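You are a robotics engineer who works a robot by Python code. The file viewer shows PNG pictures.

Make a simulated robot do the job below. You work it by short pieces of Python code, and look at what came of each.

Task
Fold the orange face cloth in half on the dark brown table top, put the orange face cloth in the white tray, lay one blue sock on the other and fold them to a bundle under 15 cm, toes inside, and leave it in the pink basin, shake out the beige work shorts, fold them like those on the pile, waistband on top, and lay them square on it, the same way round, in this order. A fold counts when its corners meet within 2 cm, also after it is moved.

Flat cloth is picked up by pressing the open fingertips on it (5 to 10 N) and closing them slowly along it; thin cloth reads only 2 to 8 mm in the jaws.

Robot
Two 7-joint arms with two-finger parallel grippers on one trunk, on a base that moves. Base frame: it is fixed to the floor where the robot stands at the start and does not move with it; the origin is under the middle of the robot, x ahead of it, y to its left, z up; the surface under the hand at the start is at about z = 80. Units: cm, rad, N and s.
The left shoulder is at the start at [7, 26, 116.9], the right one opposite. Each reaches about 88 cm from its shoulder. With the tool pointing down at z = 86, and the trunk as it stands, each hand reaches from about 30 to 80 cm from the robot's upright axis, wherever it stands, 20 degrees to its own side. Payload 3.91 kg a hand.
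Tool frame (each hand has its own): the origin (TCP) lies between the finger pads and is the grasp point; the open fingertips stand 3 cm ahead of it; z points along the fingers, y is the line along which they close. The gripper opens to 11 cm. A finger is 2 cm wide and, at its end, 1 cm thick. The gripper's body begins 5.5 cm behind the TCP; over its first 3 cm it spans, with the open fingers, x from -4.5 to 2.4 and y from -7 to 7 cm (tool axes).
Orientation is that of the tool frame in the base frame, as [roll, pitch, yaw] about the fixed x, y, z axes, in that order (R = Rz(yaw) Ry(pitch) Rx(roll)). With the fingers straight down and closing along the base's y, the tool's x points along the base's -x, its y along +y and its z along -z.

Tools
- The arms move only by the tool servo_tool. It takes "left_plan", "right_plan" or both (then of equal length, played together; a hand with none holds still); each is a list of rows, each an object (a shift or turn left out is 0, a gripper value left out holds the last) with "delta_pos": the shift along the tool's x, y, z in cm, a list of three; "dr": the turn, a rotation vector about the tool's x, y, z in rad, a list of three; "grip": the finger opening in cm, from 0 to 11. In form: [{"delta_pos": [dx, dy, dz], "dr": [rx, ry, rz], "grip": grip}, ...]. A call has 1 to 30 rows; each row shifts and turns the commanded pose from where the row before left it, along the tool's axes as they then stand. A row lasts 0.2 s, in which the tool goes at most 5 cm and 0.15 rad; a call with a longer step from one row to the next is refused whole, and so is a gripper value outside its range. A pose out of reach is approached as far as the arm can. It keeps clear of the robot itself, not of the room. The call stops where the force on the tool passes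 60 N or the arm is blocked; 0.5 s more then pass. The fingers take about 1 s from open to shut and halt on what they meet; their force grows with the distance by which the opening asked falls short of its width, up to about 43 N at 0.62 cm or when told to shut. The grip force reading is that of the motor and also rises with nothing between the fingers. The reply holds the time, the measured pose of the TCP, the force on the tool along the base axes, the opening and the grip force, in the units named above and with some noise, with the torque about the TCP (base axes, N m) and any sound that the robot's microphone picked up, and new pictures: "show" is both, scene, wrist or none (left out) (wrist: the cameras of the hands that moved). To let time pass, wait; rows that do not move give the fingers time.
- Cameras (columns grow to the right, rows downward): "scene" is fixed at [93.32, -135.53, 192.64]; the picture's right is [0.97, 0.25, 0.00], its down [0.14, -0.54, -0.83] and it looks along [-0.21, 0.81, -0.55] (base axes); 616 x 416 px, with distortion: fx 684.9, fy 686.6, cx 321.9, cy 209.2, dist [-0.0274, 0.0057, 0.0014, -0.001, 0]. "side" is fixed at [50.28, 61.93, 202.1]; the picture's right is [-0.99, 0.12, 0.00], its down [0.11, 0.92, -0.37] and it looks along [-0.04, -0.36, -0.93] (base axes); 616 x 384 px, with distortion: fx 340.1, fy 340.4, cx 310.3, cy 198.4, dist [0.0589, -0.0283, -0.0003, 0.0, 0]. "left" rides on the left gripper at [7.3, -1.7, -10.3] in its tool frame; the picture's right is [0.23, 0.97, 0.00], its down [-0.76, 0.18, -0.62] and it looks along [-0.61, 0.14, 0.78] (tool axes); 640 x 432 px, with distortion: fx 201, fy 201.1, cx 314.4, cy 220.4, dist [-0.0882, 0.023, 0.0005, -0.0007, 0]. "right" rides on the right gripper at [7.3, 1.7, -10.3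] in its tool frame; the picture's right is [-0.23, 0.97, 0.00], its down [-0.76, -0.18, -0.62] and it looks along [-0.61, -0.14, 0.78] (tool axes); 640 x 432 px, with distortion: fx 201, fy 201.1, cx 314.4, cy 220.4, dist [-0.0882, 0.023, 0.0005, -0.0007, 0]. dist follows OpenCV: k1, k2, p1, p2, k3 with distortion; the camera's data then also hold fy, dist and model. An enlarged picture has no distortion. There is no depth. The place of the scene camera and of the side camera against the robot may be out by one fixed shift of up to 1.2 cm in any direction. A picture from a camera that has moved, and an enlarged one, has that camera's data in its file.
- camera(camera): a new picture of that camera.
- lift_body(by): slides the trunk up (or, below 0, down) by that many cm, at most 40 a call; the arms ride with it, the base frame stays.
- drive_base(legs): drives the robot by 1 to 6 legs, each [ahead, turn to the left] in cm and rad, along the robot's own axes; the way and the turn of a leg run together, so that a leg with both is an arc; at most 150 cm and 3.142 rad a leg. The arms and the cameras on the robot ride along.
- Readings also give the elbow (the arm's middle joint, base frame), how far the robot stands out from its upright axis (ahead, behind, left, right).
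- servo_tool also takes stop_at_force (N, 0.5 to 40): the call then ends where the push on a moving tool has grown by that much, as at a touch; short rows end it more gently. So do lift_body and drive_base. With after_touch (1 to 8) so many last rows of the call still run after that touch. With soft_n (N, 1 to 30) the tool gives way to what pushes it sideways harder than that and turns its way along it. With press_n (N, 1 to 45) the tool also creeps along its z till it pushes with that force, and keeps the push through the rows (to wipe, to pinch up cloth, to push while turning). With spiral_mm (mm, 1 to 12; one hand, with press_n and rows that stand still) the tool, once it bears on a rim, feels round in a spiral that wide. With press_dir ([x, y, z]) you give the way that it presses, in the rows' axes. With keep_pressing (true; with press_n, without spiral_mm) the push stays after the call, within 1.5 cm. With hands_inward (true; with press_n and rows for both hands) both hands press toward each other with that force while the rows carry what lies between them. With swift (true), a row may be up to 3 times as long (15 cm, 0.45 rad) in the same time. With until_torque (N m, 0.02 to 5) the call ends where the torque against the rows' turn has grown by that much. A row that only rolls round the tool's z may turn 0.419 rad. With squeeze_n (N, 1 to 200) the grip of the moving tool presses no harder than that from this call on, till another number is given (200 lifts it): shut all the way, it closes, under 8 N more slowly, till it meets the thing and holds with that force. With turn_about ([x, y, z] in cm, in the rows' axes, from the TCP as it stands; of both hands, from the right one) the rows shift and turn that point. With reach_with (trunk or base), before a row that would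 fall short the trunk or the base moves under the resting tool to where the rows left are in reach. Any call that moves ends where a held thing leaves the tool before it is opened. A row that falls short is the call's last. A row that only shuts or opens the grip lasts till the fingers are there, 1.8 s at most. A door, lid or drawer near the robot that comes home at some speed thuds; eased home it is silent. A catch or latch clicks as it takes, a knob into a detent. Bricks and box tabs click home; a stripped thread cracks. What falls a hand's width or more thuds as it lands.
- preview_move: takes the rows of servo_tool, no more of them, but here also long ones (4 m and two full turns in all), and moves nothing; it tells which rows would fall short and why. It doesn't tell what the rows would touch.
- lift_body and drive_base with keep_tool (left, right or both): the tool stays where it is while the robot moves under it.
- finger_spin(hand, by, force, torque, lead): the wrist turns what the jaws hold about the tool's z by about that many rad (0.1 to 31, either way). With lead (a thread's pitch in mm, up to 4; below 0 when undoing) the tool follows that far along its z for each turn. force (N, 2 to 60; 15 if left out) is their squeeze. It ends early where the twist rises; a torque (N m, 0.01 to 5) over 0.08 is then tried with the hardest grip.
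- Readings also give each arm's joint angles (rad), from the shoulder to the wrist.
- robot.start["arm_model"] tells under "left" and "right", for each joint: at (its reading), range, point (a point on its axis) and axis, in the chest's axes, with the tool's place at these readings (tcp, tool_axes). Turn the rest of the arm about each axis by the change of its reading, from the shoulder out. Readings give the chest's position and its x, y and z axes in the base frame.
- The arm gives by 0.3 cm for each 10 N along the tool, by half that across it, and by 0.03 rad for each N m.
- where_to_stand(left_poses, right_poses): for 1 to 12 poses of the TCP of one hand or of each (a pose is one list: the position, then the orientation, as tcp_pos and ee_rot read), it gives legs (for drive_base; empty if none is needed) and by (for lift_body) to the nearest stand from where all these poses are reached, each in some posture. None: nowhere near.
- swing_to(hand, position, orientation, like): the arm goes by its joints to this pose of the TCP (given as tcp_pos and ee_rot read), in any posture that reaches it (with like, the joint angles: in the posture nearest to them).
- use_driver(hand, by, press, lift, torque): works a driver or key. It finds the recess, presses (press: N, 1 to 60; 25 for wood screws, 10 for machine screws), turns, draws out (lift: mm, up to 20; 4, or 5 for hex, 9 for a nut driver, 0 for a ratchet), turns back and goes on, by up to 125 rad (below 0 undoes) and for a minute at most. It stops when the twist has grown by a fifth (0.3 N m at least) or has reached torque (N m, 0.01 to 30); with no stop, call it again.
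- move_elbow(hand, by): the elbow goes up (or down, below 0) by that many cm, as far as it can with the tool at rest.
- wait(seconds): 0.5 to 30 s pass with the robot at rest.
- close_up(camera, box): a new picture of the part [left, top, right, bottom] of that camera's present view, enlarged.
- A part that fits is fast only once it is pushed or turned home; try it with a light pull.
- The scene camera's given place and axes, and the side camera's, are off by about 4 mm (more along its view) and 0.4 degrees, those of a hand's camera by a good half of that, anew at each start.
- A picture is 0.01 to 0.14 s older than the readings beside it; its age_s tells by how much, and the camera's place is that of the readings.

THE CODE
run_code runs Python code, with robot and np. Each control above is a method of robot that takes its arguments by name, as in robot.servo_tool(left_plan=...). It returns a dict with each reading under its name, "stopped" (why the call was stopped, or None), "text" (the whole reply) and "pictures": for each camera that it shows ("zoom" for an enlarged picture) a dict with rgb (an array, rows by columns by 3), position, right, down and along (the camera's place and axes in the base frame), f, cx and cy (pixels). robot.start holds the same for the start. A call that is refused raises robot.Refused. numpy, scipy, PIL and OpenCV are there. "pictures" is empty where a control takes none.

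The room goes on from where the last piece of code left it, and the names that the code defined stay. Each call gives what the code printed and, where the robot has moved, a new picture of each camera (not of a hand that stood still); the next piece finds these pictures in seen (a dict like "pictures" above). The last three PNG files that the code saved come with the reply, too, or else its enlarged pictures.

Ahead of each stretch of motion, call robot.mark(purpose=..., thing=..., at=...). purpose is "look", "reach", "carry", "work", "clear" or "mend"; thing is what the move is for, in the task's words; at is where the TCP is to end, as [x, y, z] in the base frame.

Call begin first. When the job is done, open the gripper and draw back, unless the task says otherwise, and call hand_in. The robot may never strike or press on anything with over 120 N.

Request:
begin()

```text
The code runs in /workdir/runs/start0.
time_s: 0.0
left_tcp_pos: [41.35, 47.49, 112.88]
left_ee_rot: [-3.142, 0.0, -3.142]
left_ft_force: [0.0, 0.0, 0.0]
left_ft_torque: [0.0, 0.0, 0.0]
left_opening: 11.0
left_finger_force: 0.0
left_joint angles: [-0.265, 2.339, 0.318, 1.929, -1.229, 0.665, 2.279]
left_elbow: [16.9, 52.5, 142.2]
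right_tcp_pos: [45.53, 3.76, 111.95]
right_ee_rot: [3.142, 0.0, 3.142]
right_ft_force: [0.0, 0.0, 0.0]
right_ft_torque: [0.0, 0.0, 0.0]
right_opening: 11.0
right_finger_force: 0.0
right_joint angles: [2.573, -0.204, -2.302, 1.67, -0.468, 0.881, -2.695]
right_elbow: [28.5, -16.1, 146.7]
trunk travel left (down, up): [-67.9, 26.1]
robot x, y, heading: [0.16, 0.08, 0.001]
stands out: [51.0, 28.0, 61.0, 33.0]
chest position: [0.02, 0.03, 116.93]
chest axes: [[1.0, 0.0, -0.0001], [0.0, 1.0, -0.0002], [0.0001, 0.0002, 1.0]]
at 0 s; pictures: scene, right, left, side
```

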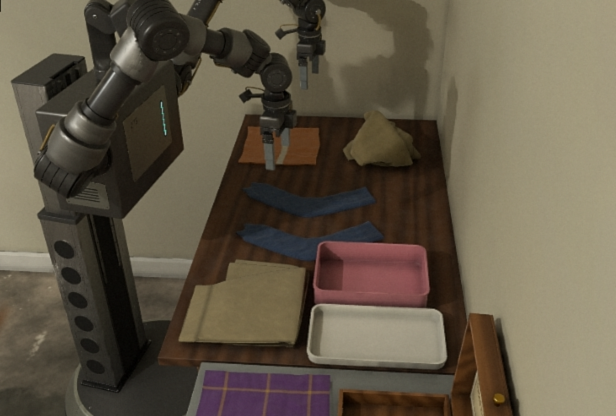

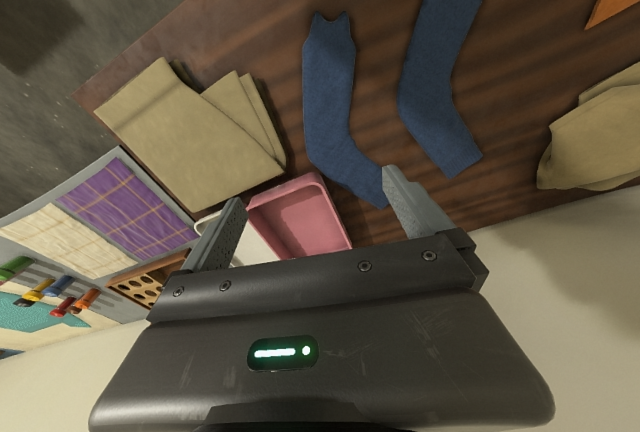

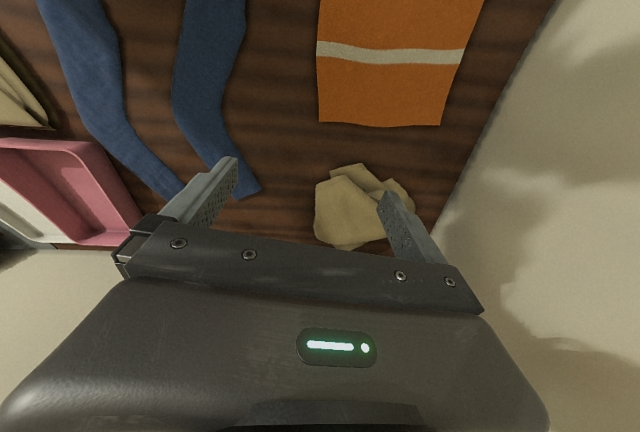

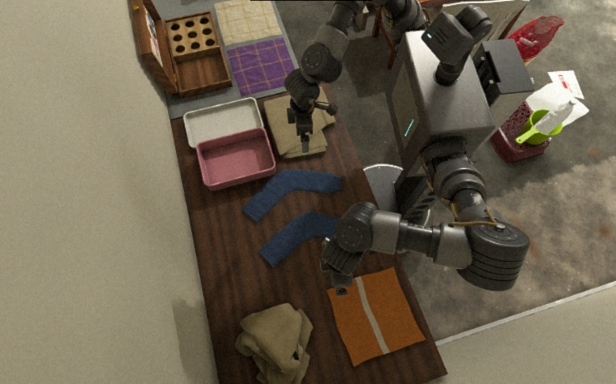

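```python
import numpy as np, cv2
from PIL import Image
print(robot.start.keys())
for k,v in robot.start['pictures'].items():
    print(k,{a:(b if a!='rgb' else b.shape) for a,b in v.items()})
print(robot.start['arm_model'])
z=robot.close_up(camera='scene',box=[150,230,460,380])
print(z['text']); 
Image.fromarray(z['pictures']['zoom']['rgb']).save('a.png')
z1=z['pictures']['zoom']
print({a:(b if a!='rgb' else b.shape) for a,b in z1.items()})
z=robot.close_up(camera='scene',box=[220,100,450,270]); z2=z['pictures']['zoom']
Image.fromarray(z2['rgb']).save('b.png')
z=robot.close_up(camera='side',box=[170,80,370,220]); z3=z['pictures']['zoom']
Image.fromarray(z3['rgb']).save('c.png')
```

```text
dict_keys(['stopped', 'text', 'time_s', 'left_tcp_pos', 'left_ee_rot', 'left_ft_force', 'left_ft_torque', 'left_opening', 'left_finger_force', 'left_joint angles', 'left_elbow', 'right_tcp_pos', 'right_ee_rot', 'right_ft_force', 'right_ft_torque', 'right_opening', 'right_finger_force', 'right_joint angles', 'right_elbow', 'trunk travel left (down, up)', 'robot x, y, heading', 'stands out', 'chest position', 'chest axes', 'pictures', 'arm_model'])
scene {'position': array([  93.32, -135.53,  192.64]), 'right': array([0.9673, 0.2538, 0.    ]), 'down': array([ 0.1405, -0.5354, -0.8328]), 'along': array([-0.2114,  0.8055, -0.5536]), 'f': 684.9, 'cx': 321.9, 'cy': 209.2, 'fy': 686.6, 'dist': array([-0.0274,  0.0057,  0.0014, -0.001 ,  0.    ]), 'model': 'radial', 'age_s': 0.02, 'rgb': (416, 616, 3)}
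right {'position': array([ 38.17,   5.51, 122.21]), 'right': array([ 2.265e-01,  9.740e-01, -1.000e-04]), 'down': array([ 0.7623, -0.1773,  0.6224]), 'along': array([ 0.6062, -0.1411, -0.7826]), 'f': 201.0, 'cx': 314.4, 'cy': 220.4, 'fy': 201.1, 'dist': array([-0.0882,  0.023 ,  0.0005, -0.0007,  0.    ]), 'model': 'radial', 'age_s': 0.02, 'rgb': (432, 640, 3)}
left {'position': array([ 34.05,  45.74, 123.18]), 'right': array([-2.280e-01,  9.737e-01, -5.000e-04]), 'down': array([0.762 , 0.1787, 0.6224]), 'along': array([ 0.6061,  0.1415, -0.7827]), 'f': 201.0, 'cx': 314.4, 'cy': 220.4, 'fy': 201.1, 'dist': array([-0.0882,  0.023 ,  0.0005, -0.0007,  0.    ]), 'model': 'radial', 'age_s': 0.033, 'rgb': (432, 640, 3)}
side {'position': array([ 50.28,  61.93, 202.1 ]), 'right': array([-0.9934,  0.115 ,  0.    ]), 'down': array([ 0.107 ,  0.9245, -0.3659]), 'along': array([-0.0421, -0.3634, -0.9307]), 'f': 340.1, 'cx': 310.3, 'cy': 198.4, 'fy': 340.4, 'dist': array([ 0.0589, -0.0283, -0.0003,  0.    ,  0.    ]), 'model': 'radial', 'age_s': 0.026, 'rgb': (384, 616, 3)}
{'left': {'at': [-0.26459, 2.33909, 0.31835, 1.92894, -1.22836, 0.66514, 2.27992], 'range': [[-1.15192, 2.96706], [-0.40143, 2.56563], [-2.56563, 2.56563], [0.03491, 2.51327], [-1.46608, 1.46608], [-2.00713, 2.00713], [-3.00197, 3.00197]], 'point': [[6.98, 18.75, 0.01], [6.98, 25.99, 0.01], [9.04, 34.15, 7.63], [16.88, 52.52, 25.31], [38.2, 43.8, 21.09], [41.31, 47.43, 14.99], [41.31, 47.43, 9.49]], 'axis': [[0.0, -1.0, -0.0002], [0.9652, 0.0001, -0.2613], [-0.1816, -0.7189, -0.6709], [0.1236, 0.6602, -0.7409], [-0.512, -0.5971, -0.6175], [-0.7592, 0.6509, 0.0001], [-0.0002, -0.0004, 1.0]], 'slides': [False, False, False, False, False, False, False], 'tcp': [41.31, 47.44, -4.01], 'tool_axes': [[-1.0, -0.0004, -0.0002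], [-0.0004, 1.0, 0.0004], [0.0002, 0.0004, -1.0]]}, 'right': {'at': [2.57262, -0.20403, -2.30174, 1.67115, -0.46775, 0.88174, -2.69426], 'range': [[-1.15192, 2.96706], [-0.40143, 2.56563], [-2.56563, 2.56563], [0.03491, 2.51327], [-1.46608, 1.46608], [-2.00713, 2.00713], [-3.00197, 3.00197]], 'point': [[6.98, -18.81, 0.0], [6.98, -26.04, 0.0], [12.97, -23.74, 9.37], [28.43, -16.12, 29.72], [40.1, 1.09, 18.96], [45.49, 3.69, 14.03], [45.49, 3.69, 8.53]], 'axis': [[0.0, -1.0, -0.0002], [0.8425, 0.0001, -0.5386], [0.5275, 0.2024, 0.8251], [-0.7001, 0.6537, 0.2872], [0.573, 0.2744, 0.7722], [-0.4328, 0.9015, 0.0008], [0.0001, 0.0009, -1.0]], 'slides': [False, False, False, False, False, False, False], 'tcp': [45.5, 3.71, -4.97], 'tool_axes': [[-1.0, -0.0002, -0.0001], [-0.0002, 1.0, 0.0009], [0.0001, 0.0009, -1.0]]}}
1.98 times; it has an f, cx and cy of its own
{'position': array([  93.32, -135.53,  192.64]), 'right': array([0.9673, 0.2538, 0.    ]), 'down': array([ 0.1405, -0.5354, -0.8328]), 'along': array([-0.2114,  0.8055, -0.5536]), 'f': 1357.8, 'cx': 341.2, 'cy': 18.7, 'age_s': 0.02, 'rgb': (417, 616, 3)}
at 0 s; pictures: a.png, b.png, c.png
```

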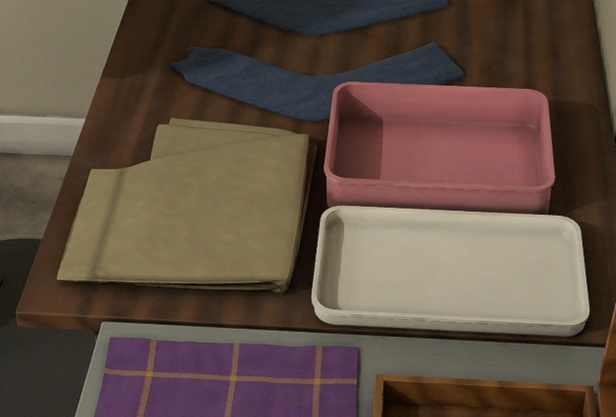

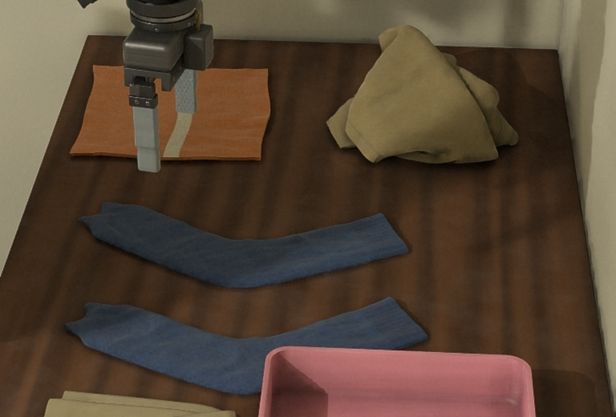

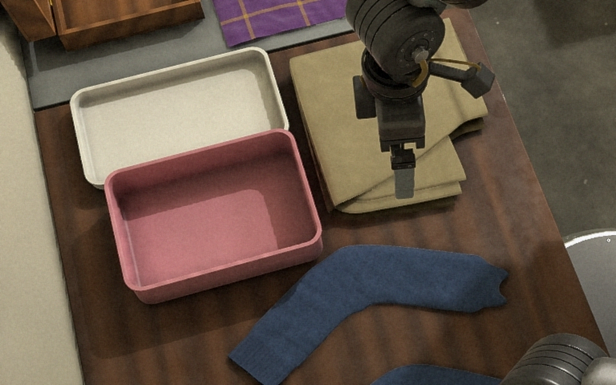

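```python
from scipy.spatial.transform import Rotation as Rot
def proj(c,P):
    P=np.asarray(P,float); d=P-c['position']
    X=d@c['right'];Y=d@c['down'];Z=d@c['along']
    x=X/Z;y=Y/Z
    if c.get('dist') is not None:
        k1,k2,p1,p2,k3=c['dist']; r2=x*x+y*y
        s=1+k1*r2+k2*r2**2+k3*r2**3
        x,y=x*s+2*p1*x*y+p2*(r2+2*x*x), y*s+p1*(r2+2*y*y)+2*p2*x*y
        x=np.where(r2>5,1e3,x)
    x=np.where(Z<=0,1e3,x)
    return np.stack([c['f']*x+c['cx'],c.get('fy',c['f'])*y+c['cy']],-1)
def ray(c,u,v):
    K=np.array([[c['f'],0,c['cx']],[0,c.get('fy',c['f']),c['cy']],[0,0,1.]])
    dist=c.get('dist'); 
    if dist is None: dist=np.zeros(5)
    p=cv2.undistortPointsIter(np.array([[[u,v]]],float),K,np.array(dist,float),None,None,(cv2.TERM_CRITERIA_COUNT|cv2.TERM_CRITERIA_EPS,100,1e-9))[0,0]
    d=p[0]*c['right']+p[1]*c['down']+c['along']; return d/np.linalg.norm(d)
def unp(c,u,v,z=80):
    d=ray(c,u,v); t=(z-c['position'][2])/d[2]; return c['position']+t*d
def tri(obs):
    A=np.zeros((3,3));b=np.zeros(3)
    for c,u,v in obs:
        d=ray(c,u,v);M=np.eye(3)-np.outer(d,d);A+=M;b+=M@c['position']
    p=np.linalg.solve(A,b)
    return p,[np.linalg.norm(np.cross(p-c['position'],ray(c,u,v))) for c,u,v in obs]
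def ortho(c,x0,x1,y0,y1,z=80,s=8,grid=5,gain=1.0):
    # picture: up = +x, left = +y
    xs=np.arange(x1,x0,-1/s); ys=np.arange(y1,y0,-1/s)
    Y,X=np.meshgrid(ys,xs); P=np.stack([X,Y,np.full_like(X,z)],-1)
    uv=proj(c,P).astype(np.float32)
    im=cv2.remap(np.ascontiguousarray(c['rgb']),uv[...,0],uv[...,1],cv2.INTER_CUBIC)
    im=np.clip(im*gain,0,255).astype(np.uint8)
    if grid:
        ov=im.copy()
        for x in range(int(np.ceil(x0/grid))*grid,int(x1)+1,grid):
            r=int(round((x1-x)*s)); cv2.line(ov,(0,r),(im.shape[1],r),(255,255,255),1)
        for y in range(int(np.ceil(y0/grid))*grid,int(y1)+1,grid):
            q=int(round((y1-y)*s)); cv2.line(ov,(q,0),(q,im.shape[0]),(255,255,255),1)
        im=cv2.addWeighted(im,.8,ov,.2,0)
        for x in range(int(np.ceil(x0/grid))*grid,int(x1)+1,grid):
            r=int(round((x1-x)*s)); cv2.putText(im,str(x),(1,r+4),0,.35,(255,255,0),1)
        for y in range(int(np.ceil(y0/grid))*grid,int(y1)+1,grid):
            q=int(round((y1-y)*s)); cv2.putText(im,str(y),(q-8,10),0,.35,(0,255,255),1)
    return im
def save(im,n): Image.fromarray(im).save(n)
S0=robot.start['pictures']
save(ortho(S0['scene'],15,100,-55,100,s=7,gain=1.4),'a.png')
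save(ortho(S0['side'],15,100,-55,100,s=7,gain=1.4),'b.png')
save(np.vstack([ortho(S0['left'],15,100,-55,100,s=6,gain=1.2),ortho(S0['right'],15,100,-55,100,s=6,gain=1.2)]),'c.png')
```

```text
at 0 s; pictures: a.png, b.png, c.png
```

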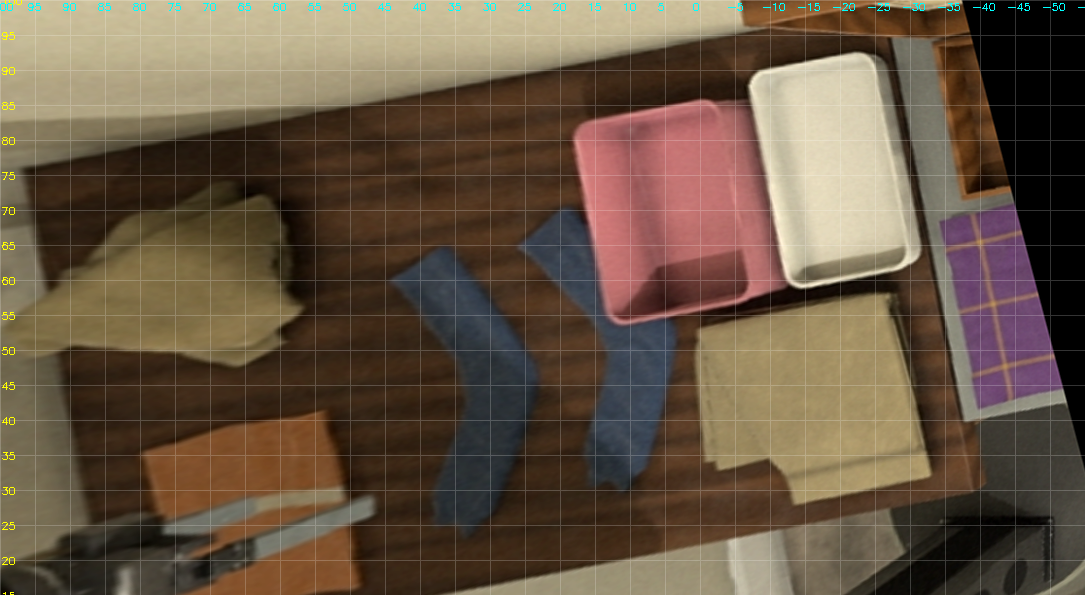

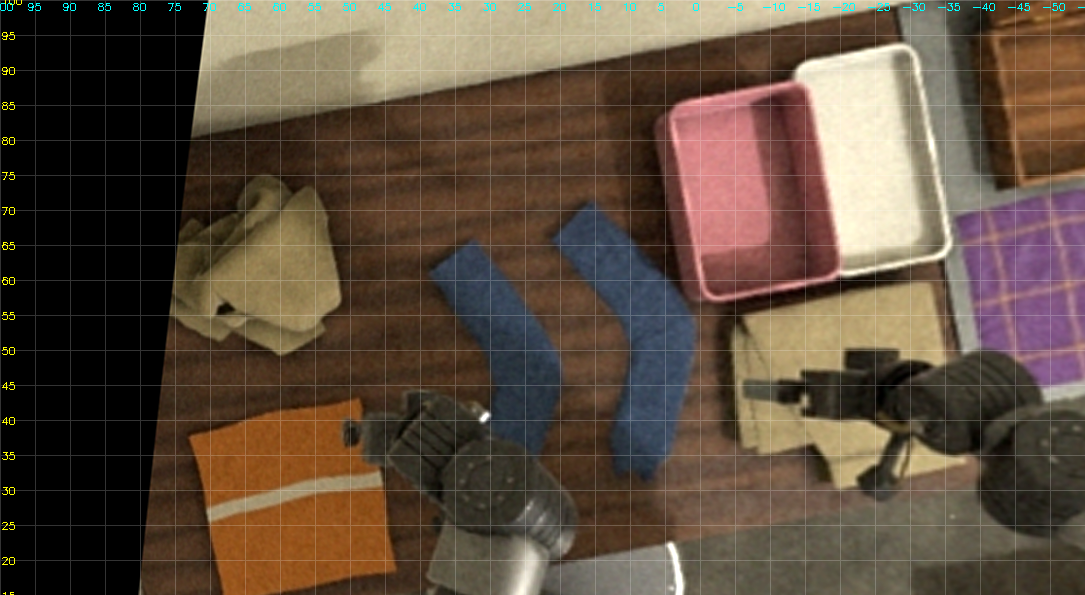

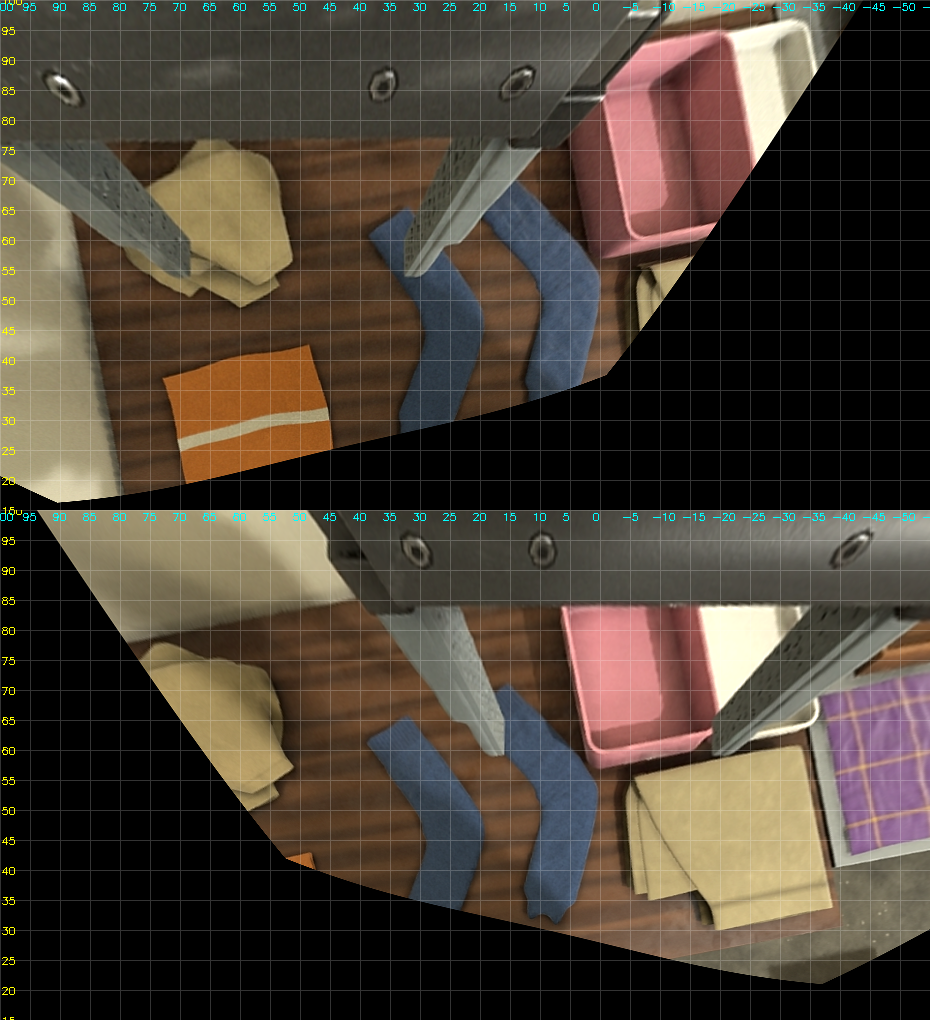

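```python
def zoom(cam,box,name=None,gain=1.0):
    z=robot.close_up(camera=cam,box=box)['pictures']['zoom']
    if name: save(np.clip(z['rgb']*gain,0,255).astype(np.uint8),name)
    return z
za=zoom('scene',[170,250,320,355],'a.png',1.4)
zb=zoom('right',[80,45,300,225],'b.png',1.3)
zc=zoom('side',[250,85,350,170],'c.png',1.3)
```

```text
at 0 s; pictures: a.png, b.png, c.png
```

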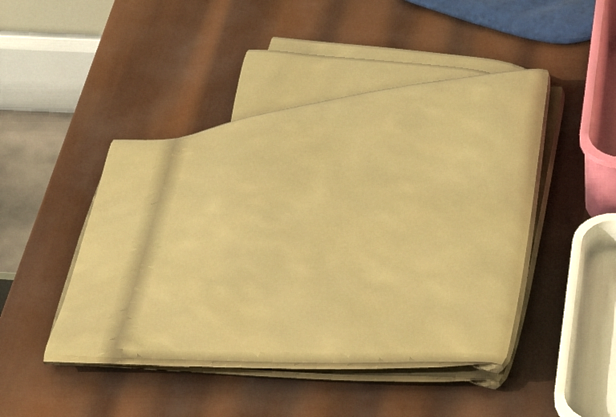

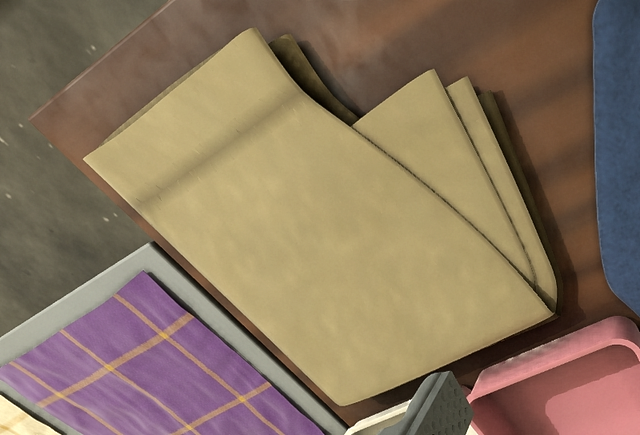

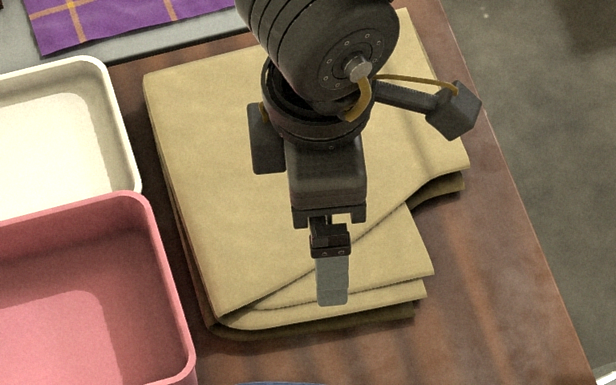

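```python
zd=zoom('scene',[330,100,435,175],'a.png',1.7)
ze=zoom('side',[215,290,335,384],'b.png',1.6)
zf=zoom('right',[280,0,520,220],'c.png',1.6)
```

```text
at 0 s; pictures: a.png, b.png, c.png
```

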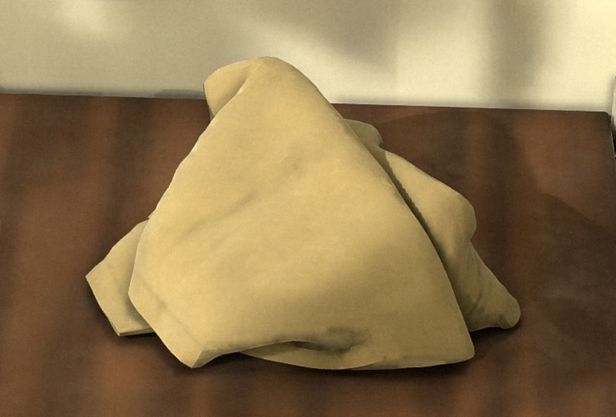

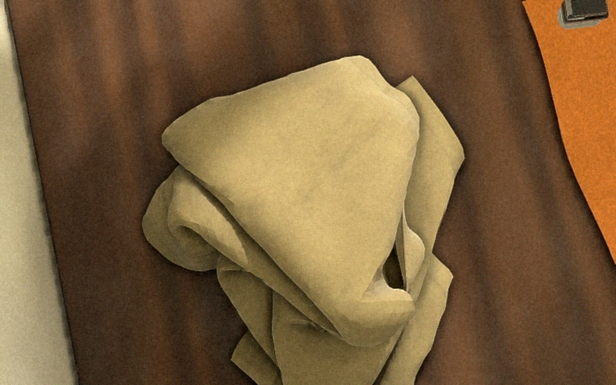

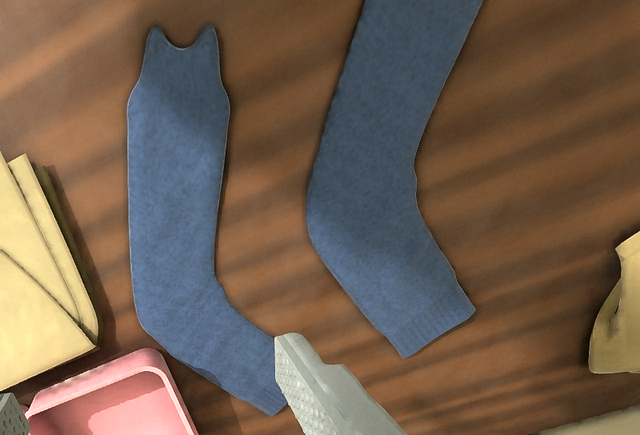

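```python
sc=S0['scene']; sd=S0['side']
print('wall foot',unp(sc,10,270,0),unp(sc,185,280,0), unp(sd,450,332,0), unp(sd,610,290,0))
print('table corners scene',[unp(sc,*p) for p in [(159,358),(246,116),(437,120),(466,372)]])
print('table corners side',[unp(sd,*p) for p in [(447,373),(170,121),(215,383),(315,88)]])
z1_=zoom('scene',[0,40,250,416],'a.png',1.6)
z2_=zoom('side',[330,0,616,260],'b.png',1.3)
z3_=zoom('left',[290,0,500,150],'c.png',1.3)
```

```text
wall foot [-103.55949086   61.58131278    0.        ] [-2.42694671e+01  7.52040584e+01  2.84217094e-14] [-25.60577605  69.57110681   0.        ] [-120.00927297   57.42264106    0.        ]
table corners scene [array([ 30.22835236, -39.0531194 ,  80.        ]), array([ 6.93078794, 81.90149744, 80.        ]), array([76.4217573, 96.7550969, 80.       ]), array([ 97.23133328, -25.82296908,  80.        ])]
table corners side [array([ 8.65856996, 78.07287809, 80.        ]), array([ 99.05939995, -27.00973198,  80.        ]), array([81.58069134, 72.54663368, 80.        ]), array([ 36.72351212, -37.19745708,  80.        ])]
at 0 s; pictures: a.png, b.png, c.png
```

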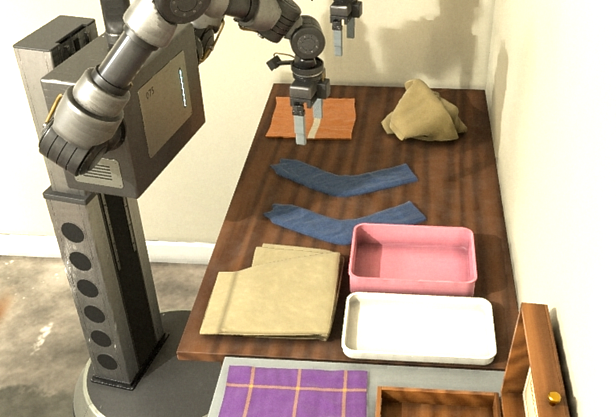

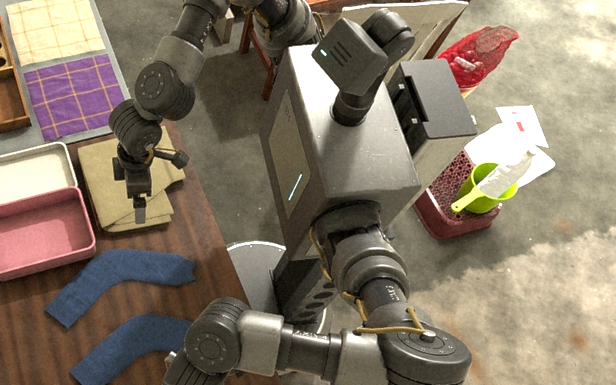

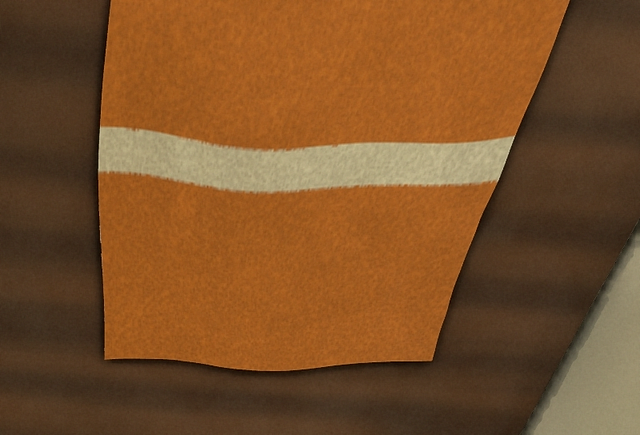

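```python
def tile(cam,P,half=40,c0=None):
    c=(c0 or S0)[cam]; u,v=proj(c,P); H,W=c['rgb'].shape[:2]
    hw=half*W/H
    l=int(np.clip(u-hw,0,W-2*hw)); t=int(np.clip(v-half,0,H-2*half))
    return zoom(cam,[l,t,int(l+2*hw),int(t+2*half)])
pts={'cuffL':(63,35,80),'cuffR':(68,17,80),'toeR':(33,9,80),'clothFR':(42.7,48.3,80),'clothFL':(37.5,72.5,80),'toeL':(25,32,80),'clothNR':(18.5,43.2,80),'heelR':(53,1,80)}
rows=[]
T={}
for cam in ['left','right','side','scene']:
    r=[]
    for k,P in pts.items():
        u,v=proj(S0[cam],P); H,W=S0[cam]['rgb'].shape[:2]
        if 0<u<W and 0<v<H:
            z=tile(cam,P,40); T[cam,k]=z
            r.append(ortho(z,P[0]-8,P[0]+8,P[1]-8,P[1]+8,s=12,grid=2,gain=1.5)[:192,:192])
        else: r.append(np.zeros((192,192,3),np.uint8))
    rows.append(r)
save(np.vstack([np.hstack(r[:4]) for r in rows]),'a.png')
save(np.vstack([np.hstack(r[4:]) for r in rows]),'b.png')
```

```text
at 0 s; pictures: a.png, b.png
```

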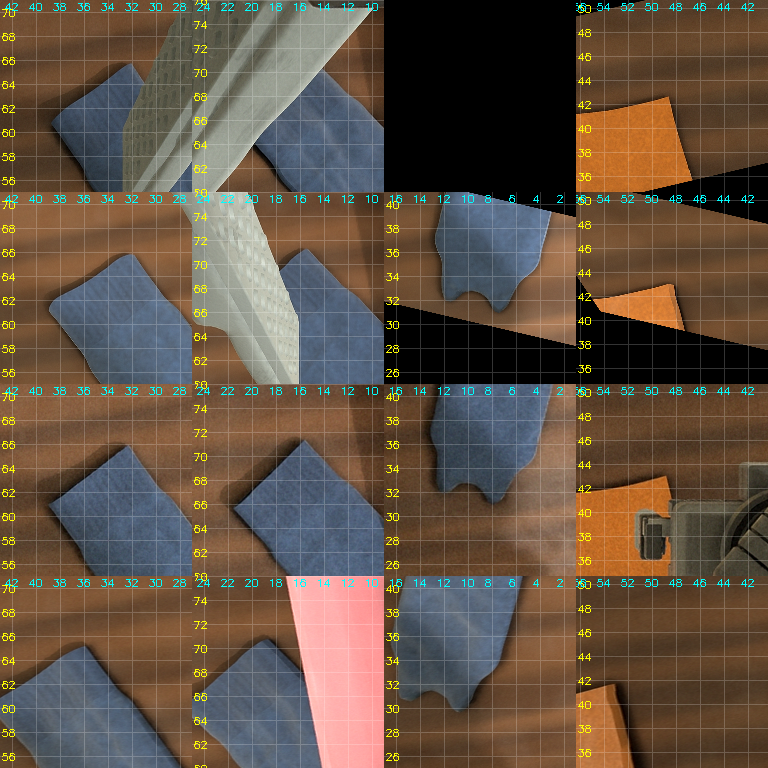

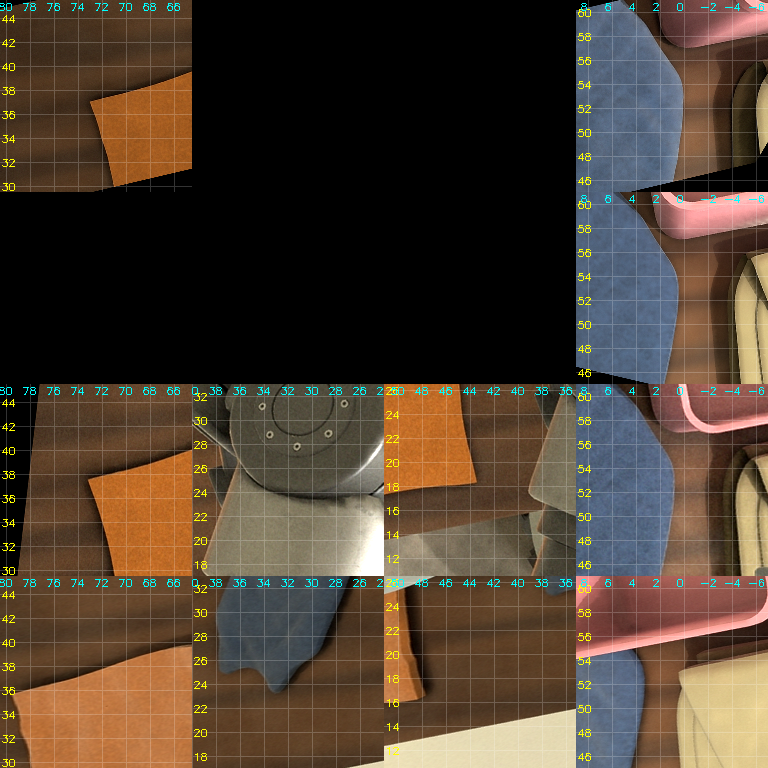

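```python
from scipy.optimize import least_squares
cor=[((65.8,32.1),(65.2,35.9)),((71.3,15.6),(70.8,18.7)),((31.1,7.2),(29.7,9.7)),((42.9,48.5),(41.6,52.8)),((37.3,73.0),(35.7,79.4)),((18.4,43.5),(16.5,47.7))]
def adj(c,p):
    R=Rot.from_rotvec(p[:3]).as_matrix(); c=dict(c)
    for k in ['right','down','along']: c[k]=R@c[k]
    c['position']=c['position']+p[3:]; return c
def res(p):
    c=adj(sc,p); r=[]
    for a,b in cor: r+=list((proj(c,[*a,80.2])-proj(sc,[*b,80]))/0.7)
    return np.r_[r,p[:3]/0.007,p[3:]/0.8]
o=least_squares(res,np.zeros(6)); PS=o.x; print(PS,np.round(o.fun,1))
PD=np.array([0,0,0,-0.2,-0.1,0.])
def fix(cam,c):
    return adj(c,PS) if cam=='scene' else adj(c,PD) if cam=='side' else c
scf=fix('scene',sc)
tc=[unp(scf,*p) for p in [(159,358),(246,116),(437,120),(466,372)]]; print(np.round(tc,1))
for a,b in [(0,1),(1,2),(3,2),(0,3)]:
    d=tc[b]-tc[a]; print(np.degrees(np.arctan2(d[1],d[0])),np.linalg.norm(d))
# chest geometry
print(tri([(scf,122,215),(sd,411,160)]))
print(tri([(scf,183,148),(sd,411,160)]))
print('base rim',unp(sd,378,165,20),unp(sd,378,165,10),unp(scf,66,395,20),unp(scf,66,395,10))
```

```text
[-1.06588773e-02 -7.08147277e-04  1.83835542e-05  5.24099133e-03
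  1.18332827e+00 -4.54887160e-01] [-0.5  0.1 -0.2 -0.1  1.  -1.   0.2 -0.3 -0.8  1.5  0.2 -0.1 -1.5 -0.1
  0.   0.   1.5 -0.6]
[[ 31.2 -40.4  80. ]
 [  9.1  76.6  80. ]
 [ 76.9  90.8  80. ]
 [ 97.3 -27.4  80. ]]
100.6673309668444 118.96293492132486
11.890465545798405 69.28473234080874
99.75580431292016 119.95140220026167
11.097437728981742 67.36260021357825
(array([ 1.68813728,  3.04624712, 83.22224609]), [np.float64(2.1990707356278847), np.float64(2.1990707356278882)])
(array([ 13.27091336,  13.94210914, 101.94731284]), [np.float64(1.914911542137687), np.float64(1.9149115421376972)])
base rim [ -0.53948147 -25.7744896   20.        ] [ -3.33022729 -30.59077129  10.        ] [-23.96571229 -12.40065919  20.        ] [-30.77762252  -5.31839693  10.        ]
at 0 s; pictures: none, as the robot has not moved
```

```python
TH=np.radians(10.6); RT=Rot.from_euler('z',TH).as_matrix()
def B(u,v,z=80.): return RT@np.array([u,v,z],float)      # table frame -> base frame
def Tb(p): return RT.T@np.asarray(p,float)
def tcam(c):
    c=dict(c)
    for k in ['position','right','down','along']: c[k]=RT.T@c[k]
    return c
def cam(name,pics=None):
    p=(pics or seen)[name]; return tcam(fix(name,p))
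def zm(name,box):
    return tcam(fix(name,robot.close_up(camera=name,box=[int(b) for b in box])['pictures']['zoom']))
def fresh(name): return tcam(fix(name,robot.camera(camera=name)['pictures'][name]))
def zat(name,u0,u1,v0,v1,z=80,z1=None):
    c=fresh(name); H,W=c['rgb'].shape[:2]
    uv=proj(c,[[u,v,zz] for u in (u0,u1) for v in (v0,v1) for zz in (z,z1 or z)])
    l,t=np.clip(uv.min(0),0,[W-30,H-20]); r,b=np.clip(uv.max(0),[l+30,t+20],[W,H])
    return zm(name,[l,t,r,b])
def omap(name,u0,u1,v0,v1,z=80,s=12,grid=5,gain=1.4):
    return ortho(zat(name,u0,u1,v0,v1,z),u0,u1,v0,v1,z,s,grid,gain)
AM=robot.start['arm_model']
def fk(h,q):
    m=AM[h]; R=np.eye(3); t=np.zeros(3); pts=[];axs=[]
    for i in range(7):
        a=np.array(m['axis'][i]);a/=np.linalg.norm(a); p=np.array(m['point'][i])
        pts.append(R@p+t); axs.append(R@a)
        Ri=Rot.from_rotvec(a*(q[i]-m['at'][i])).as_matrix()
        t=R@(p-Ri@p)+t; R=R@Ri
    return R@np.array(m['tcp'])+t, R@np.array(m['tool_axes']).T, np.array(pts), np.array(axs)
def tool(yaw=0,lean=None):
    # table-frame tool: straight down, yaw 0 = closing along v, camera toward the robot; lean=(du,dv) direction of fingers (rad)
    R=Rot.from_euler('z',yaw).as_matrix()@np.diag([-1.,1,-1])
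    if lean is not None:
        R=Rot.from_rotvec([lean[1],-lean[0],0]).as_matrix()@R
    return R
def ik(h,p,R,q0,st,w=0.02):
    # st=(u,v,heading,chest z) in the table frame
    Rs=Rot.from_euler('z',st[2]).as_matrix(); pc=Rs.T@(np.array(p)-[st[0],st[1],st[3]]); Rc=Rs.T@R
    rg=np.array(AM[h]['range']); q0=np.clip(q0,rg[:,0]+.03,rg[:,1]-.03)
    def f(q):
        a,b,_,_=fk(h,q); return np.r_[a-pc,20*Rot.from_matrix(b@Rc.T).as_rotvec(),w*(q-q0)]
    o=least_squares(f,q0,bounds=(rg[:,0]+.02,rg[:,1]-.02))
    el=Rs@fk(h,o.x)[2][3]+[st[0],st[1],st[3]]
    return o.x,np.linalg.norm(o.fun[:6]),el
print(fk('left',AM['left']['at'])[0])
save(omap('side',20,58,34,70,s=16,grid=2),'a.png')
save(np.hstack([omap('side',52,92,-52,0,z=84,s=10),omap('scene',52,92,-52,0,z=84,s=10)]),'b.png')
save(np.hstack([omap('side',52,92,-52,0,z=89,s=10),omap('scene',52,92,-52,0,z=89,s=10)]),'c.png')
```

```text
[41.31 47.44 -4.01]
at 0 s; pictures: a.png, b.png, c.png
```

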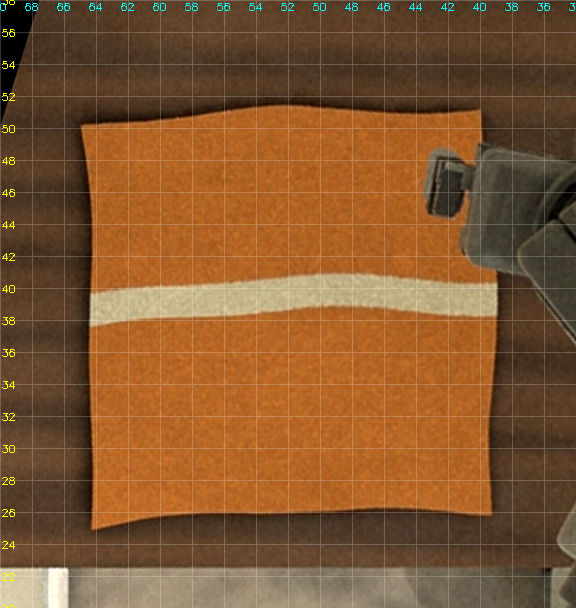

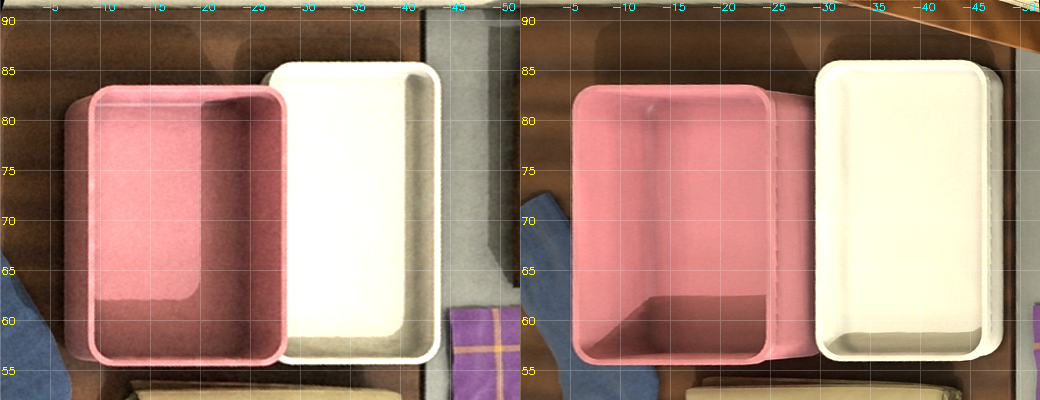

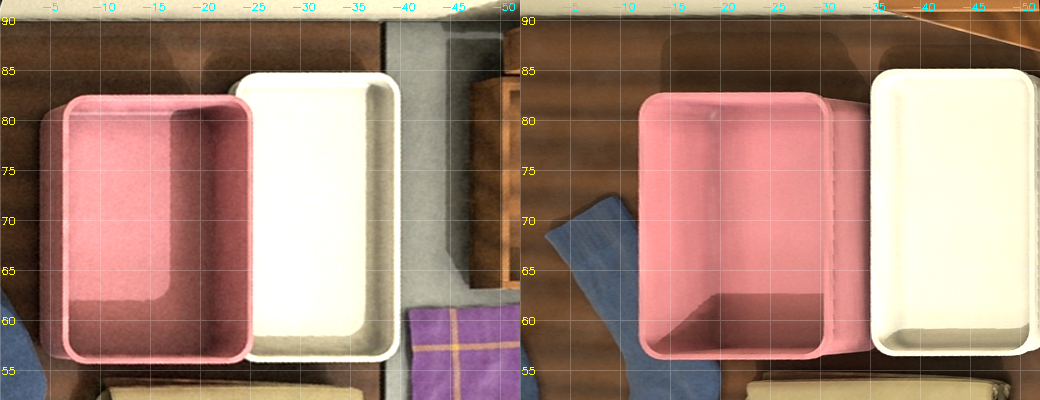

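```python
np.set_printoptions(precision=2,suppress=True,linewidth=160)
def margin(h,q):
    rg=np.array(AM[h]['range']); return np.minimum(q-rg[:,0],rg[:,1]-q)
rng=np.random.default_rng(0)
def sols(h,p,R,st,n=40):
    rg=np.array(AM[h]['range']); out=[]
    for i in range(n):
        q,e,el=ik(h,p,R,rng.uniform(rg[:,0],rg[:,1]),st,w=0.01)
        if e<0.1: out.append((margin(h,q).min(),q,el))
    out.sort(key=lambda a:-a[0]); return out
D=np.radians
stA=(9,9,D(35),117)
for h,p in [('left',(27,61,83)),('left',(48,61,83)),('right',(27,42,83)),('right',(48,42,83))]:
    for yaw in (90,-90):
        print(h,p,yaw)
        for m,q,el in sols(h,p,tool(D(yaw)),stA)[:4]: print('   ',round(m,2),q,el)
```

```text
left (27, 61, 83) 90
    0.1 [ 1.51  0.85 -1.76  2.01 -1.37 -0.14 -2.6 ] [  6.81  71.55 114.7 ]
    0.02 [ 1.95 -0.25  2.55  2.06  0.64 -0.02 -2.22] [ 33.21  48.31 128.41]
    0.02 [ 1.95 -0.25  2.55  2.06  0.64 -0.02 -2.22] [ 33.21  48.31 128.41]
    0.02 [ 1.83 -0.38  2.3   2.04  0.9  -0.05 -2.17] [ 35.59  44.78 124.22]
left (27, 61, 83) -90
    0.26 [ 1.67  0.82 -2.02  2.03 -1.2  -0.1   0.56] [  7.93  71.37 118.33]
    0.22 [ 1.63  0.83 -1.96  2.02 -1.24 -0.11  0.56] [  7.62  71.45 117.49]
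    0.22 [ 1.86  0.72 -2.35  2.04 -0.95 -0.06  0.6 ] [ 10.35  70.23 123.31]
    0.2 [ 1.6   0.84 -1.92  2.02 -1.27 -0.12  0.55] [  7.42  71.5  116.87]
left (48, 61, 83) 90
    0.17 [ 1.6   0.29 -1.96  1.19 -1.22  0.17 -2.83] [ 25.5   62.26 116.91]
    0.09 [ 1.52  0.31 -1.77  1.14 -1.36  0.05 -2.91] [ 25.08  62.53 114.55]
    0.02 [ 1.81 -0.38  2.52  1.31  0.77  0.42 -1.61] [ 35.9   44.41 123.1 ]
    0.02 [ 1.46  0.31 -1.62  1.1  -1.45 -0.05 -2.97] [ 24.89  62.5  112.79]
left (48, 61, 83) -90
    0.35 [ 1.7   0.25 -2.22  1.25 -1.02  0.3   0.44] [ 26.33  61.3  120.1 ]
    0.22 [ 1.59  0.3  -1.93  1.18 -1.24  0.15  0.3 ] [ 25.42  62.33 116.59]
    0.17 [ 1.56  0.3  -1.86  1.16 -1.29  0.11  0.27] [ 25.25  62.45 115.68]
    0.02 [ 1.81 -0.38  2.52  1.31  0.77  0.42  1.53] [ 35.9   44.41 123.11]
right (27, 42, 83) 90
right (27, 42, 83) -90
right (48, 42, 83) 90
    0.21 [ 1.66 -0.19 -2.03  1.31 -1.13  0.2   2.14] [ 53.9   20.85 118.77]
    0.2 [ 1.67 -0.2  -2.06  1.32 -1.1   0.22  2.16] [ 53.72  20.96 119.25]
    0.18 [ 1.57 -0.17 -1.87  1.27 -1.28  0.09  2.06] [ 54.58  20.3  116.03]
    0.17 [ 1.56 -0.16 -1.86  1.26 -1.3   0.08  2.05] [ 54.62  20.25 115.76]
right (48, 42, 83) -90
    0.22 [ 1.61 -0.18 -1.95  1.29 -1.21  0.15 -1.04] [ 54.28  20.57 117.42]
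    0.22 [ 1.59 -0.17 -1.91  1.28 -1.24  0.12 -1.06] [ 54.44  20.44 116.75]
    0.21 [ 1.66 -0.2  -2.04  1.32 -1.12  0.2  -0.99] [ 53.82  20.9  118.92]
    0.2 [ 1.69 -0.21 -2.08  1.33 -1.07  0.23 -0.97] [ 53.53  21.08 119.66]
at 0 s; pictures: none, as the robot has not moved
```

```python
def fkb(h,Q):
    m=AM[h]; N=len(Q); R=np.tile(np.eye(3),(N,1,1)); t=np.zeros((N,3)); el=None
    for i in range(7):
        a=np.array(m['axis'][i]);a/=np.linalg.norm(a); p=np.array(m['point'][i])
        if i==3: el=R@p+t
        Ri=Rot.from_rotvec(np.outer(Q[:,i]-m['at'][i],a)).as_matrix()
        t=np.einsum('nij,nj->ni',R,p-Ri@p)+t; R=R@Ri
    return R@np.array(m['tcp'])+t, R@np.array(m['tool_axes']).T, el
# sample joints 1-4, solve 5,6 for a downward tool
def downsamples(h,N=600000,zdir=np.array([0,0,-1.])):
    rg=np.array(AM[h]['range']); Q=rng.uniform(rg[:,0],rg[:,1],(N,7)); Q[:,4:]=0
    P,R,_=fkb(h,Q); z0=R[:,:,2]
    Q5=Q.copy();Q5[:,4]=np.pi/2; Q6=Q.copy();Q6[:,5]=np.pi/2; Q56=Q6.copy(); Q56[:,4]=np.pi/2
    z5=fkb(h,Q5)[1][:,:,2]; z6=fkb(h,Q6)[1][:,:,2]
    a,b,c=z0@zdir,z5@zdir,z6@zdir
    Q[:,4]=np.arctan2(b,a); Q[:,5]=np.arcsin(np.clip(c,-1,1))
    P,R,el=fkb(h,Q); ok=(R[:,:,2]@zdir>0.999)&(np.abs(Q[:,4])<rg[4,1])
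    return Q[ok],P[ok],el[ok]
Qs,Ps,Es=downsamples('left',1500000); print(len(Qs))
rg=np.array(AM['left']['range']); Ms=np.minimum(Qs-rg[:,0],rg[:,1]-Qs)[:,[0,1,2,3,4,5]].min(1)
for dz in (-54,-44,-34,-24,-14,-4):
    print('TCP below shoulder',dz,' left hand; columns y=60..-30')
    for x in range(75,15,-10):
        row=[]
        for y in range(60,-31,-10):
            k=(np.abs(Ps-[x,y,dz])<2.5).all(1)
            row.append('%4.2f'%Ms[k].max() if k.any() else '  - ')
        print(x,' '.join(row))
```

```text
651206
TCP below shoulder -54  left hand; columns y=60..-30
75   -    -    -    -    -    -    -    -    -    - 
65   -  0.45 0.47 0.55 0.39 0.31   -    -    -    - 
55 0.57 0.63 0.57 0.57 0.53 0.45 0.28 0.02   -    - 
45 0.67 0.64 0.60 0.54 0.50 0.50 0.36 0.13   -    - 
35 0.76 0.73 0.62 0.57 0.48 0.44 0.37 0.18   -    - 
25 0.89 0.75 0.59 0.51 0.45 0.35 0.24 0.13   -    - 
TCP below shoulder -44  left hand; columns y=60..-30
75   -    -    -    -    -    -    -    -    -    - 
65 0.17 0.46 0.52 0.41 0.42 0.37 0.13   -    -    - 
55 0.53 0.48 0.47 0.45 0.47 0.42 0.31 0.06   -    - 
45 0.53 0.52 0.48 0.47 0.44 0.45 0.37 0.12   -    - 
35 0.55 0.53 0.49 0.43 0.38 0.40 0.31 0.12   -    - 
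25 0.73 0.52 0.29 0.19 0.20 0.29 0.23 0.06   -    - 
TCP below shoulder -34  left hand; columns y=60..-30
75   -    -    -  0.30 0.21   -    -    -    -    - 
65 0.20 0.35 0.37 0.37 0.39 0.37 0.15   -    -    - 
55 0.39 0.41 0.32 0.40 0.40 0.42 0.32 0.10   -    - 
45 0.48 0.42 0.36 0.31 0.42 0.43 0.36 0.15   -    - 
35 0.63 0.44 0.29 0.19 0.23 0.38 0.34 0.16   -    - 
25 0.55 0.30 0.07   -    -  0.10 0.20 0.04   -    - 
TCP below shoulder -24  left hand; columns y=60..-30
75   -    -    -  0.03   -  0.05   -    -    -    - 
65 0.02 0.33 0.33 0.31 0.32 0.32 0.16   -    -    - 
55 0.39 0.42 0.32 0.36 0.37 0.42 0.32 0.10   -    - 
45 0.52 0.43 0.33 0.34 0.39 0.46 0.40 0.19   -    - 
35 0.55 0.41 0.22 0.11 0.12 0.24 0.38 0.12   -    - 
25 0.48 0.18   -    -    -    -  0.16 0.04   -    - 
TCP below shoulder -14  left hand; columns y=60..-30
75   -    -    -    -    -    -    -    -    -    - 
65   -  0.19 0.30 0.22 0.22 0.26 0.16   -    -    - 
55 0.43 0.42 0.30 0.29 0.36 0.38 0.35 0.10   -    - 
45 0.53 0.46 0.29 0.28 0.42 0.47 0.39 0.19   -    - 
35 0.58 0.44 0.20 0.10 0.12 0.24 0.37 0.19   -    - 
25 0.49 0.19   -    -    -    -  0.25 0.13   -    - 
TCP below shoulder -4  left hand; columns y=60..-30
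75   -    -    -    -    -    -    -    -    -    - 
65   -  0.07 0.18 0.14 0.10 0.03   -    -    -    - 
55 0.36 0.40 0.29 0.22 0.31 0.34 0.29 0.06   -    - 
45 0.49 0.45 0.25 0.27 0.37 0.47 0.42 0.22   -    - 
35 0.49 0.38 0.23 0.21 0.22 0.33 0.46 0.25   -    - 
25 0.47 0.31 0.06   -    -  0.09 0.34 0.23 0.00   -
at 0 s; pictures: none, as the robot has not moved
```

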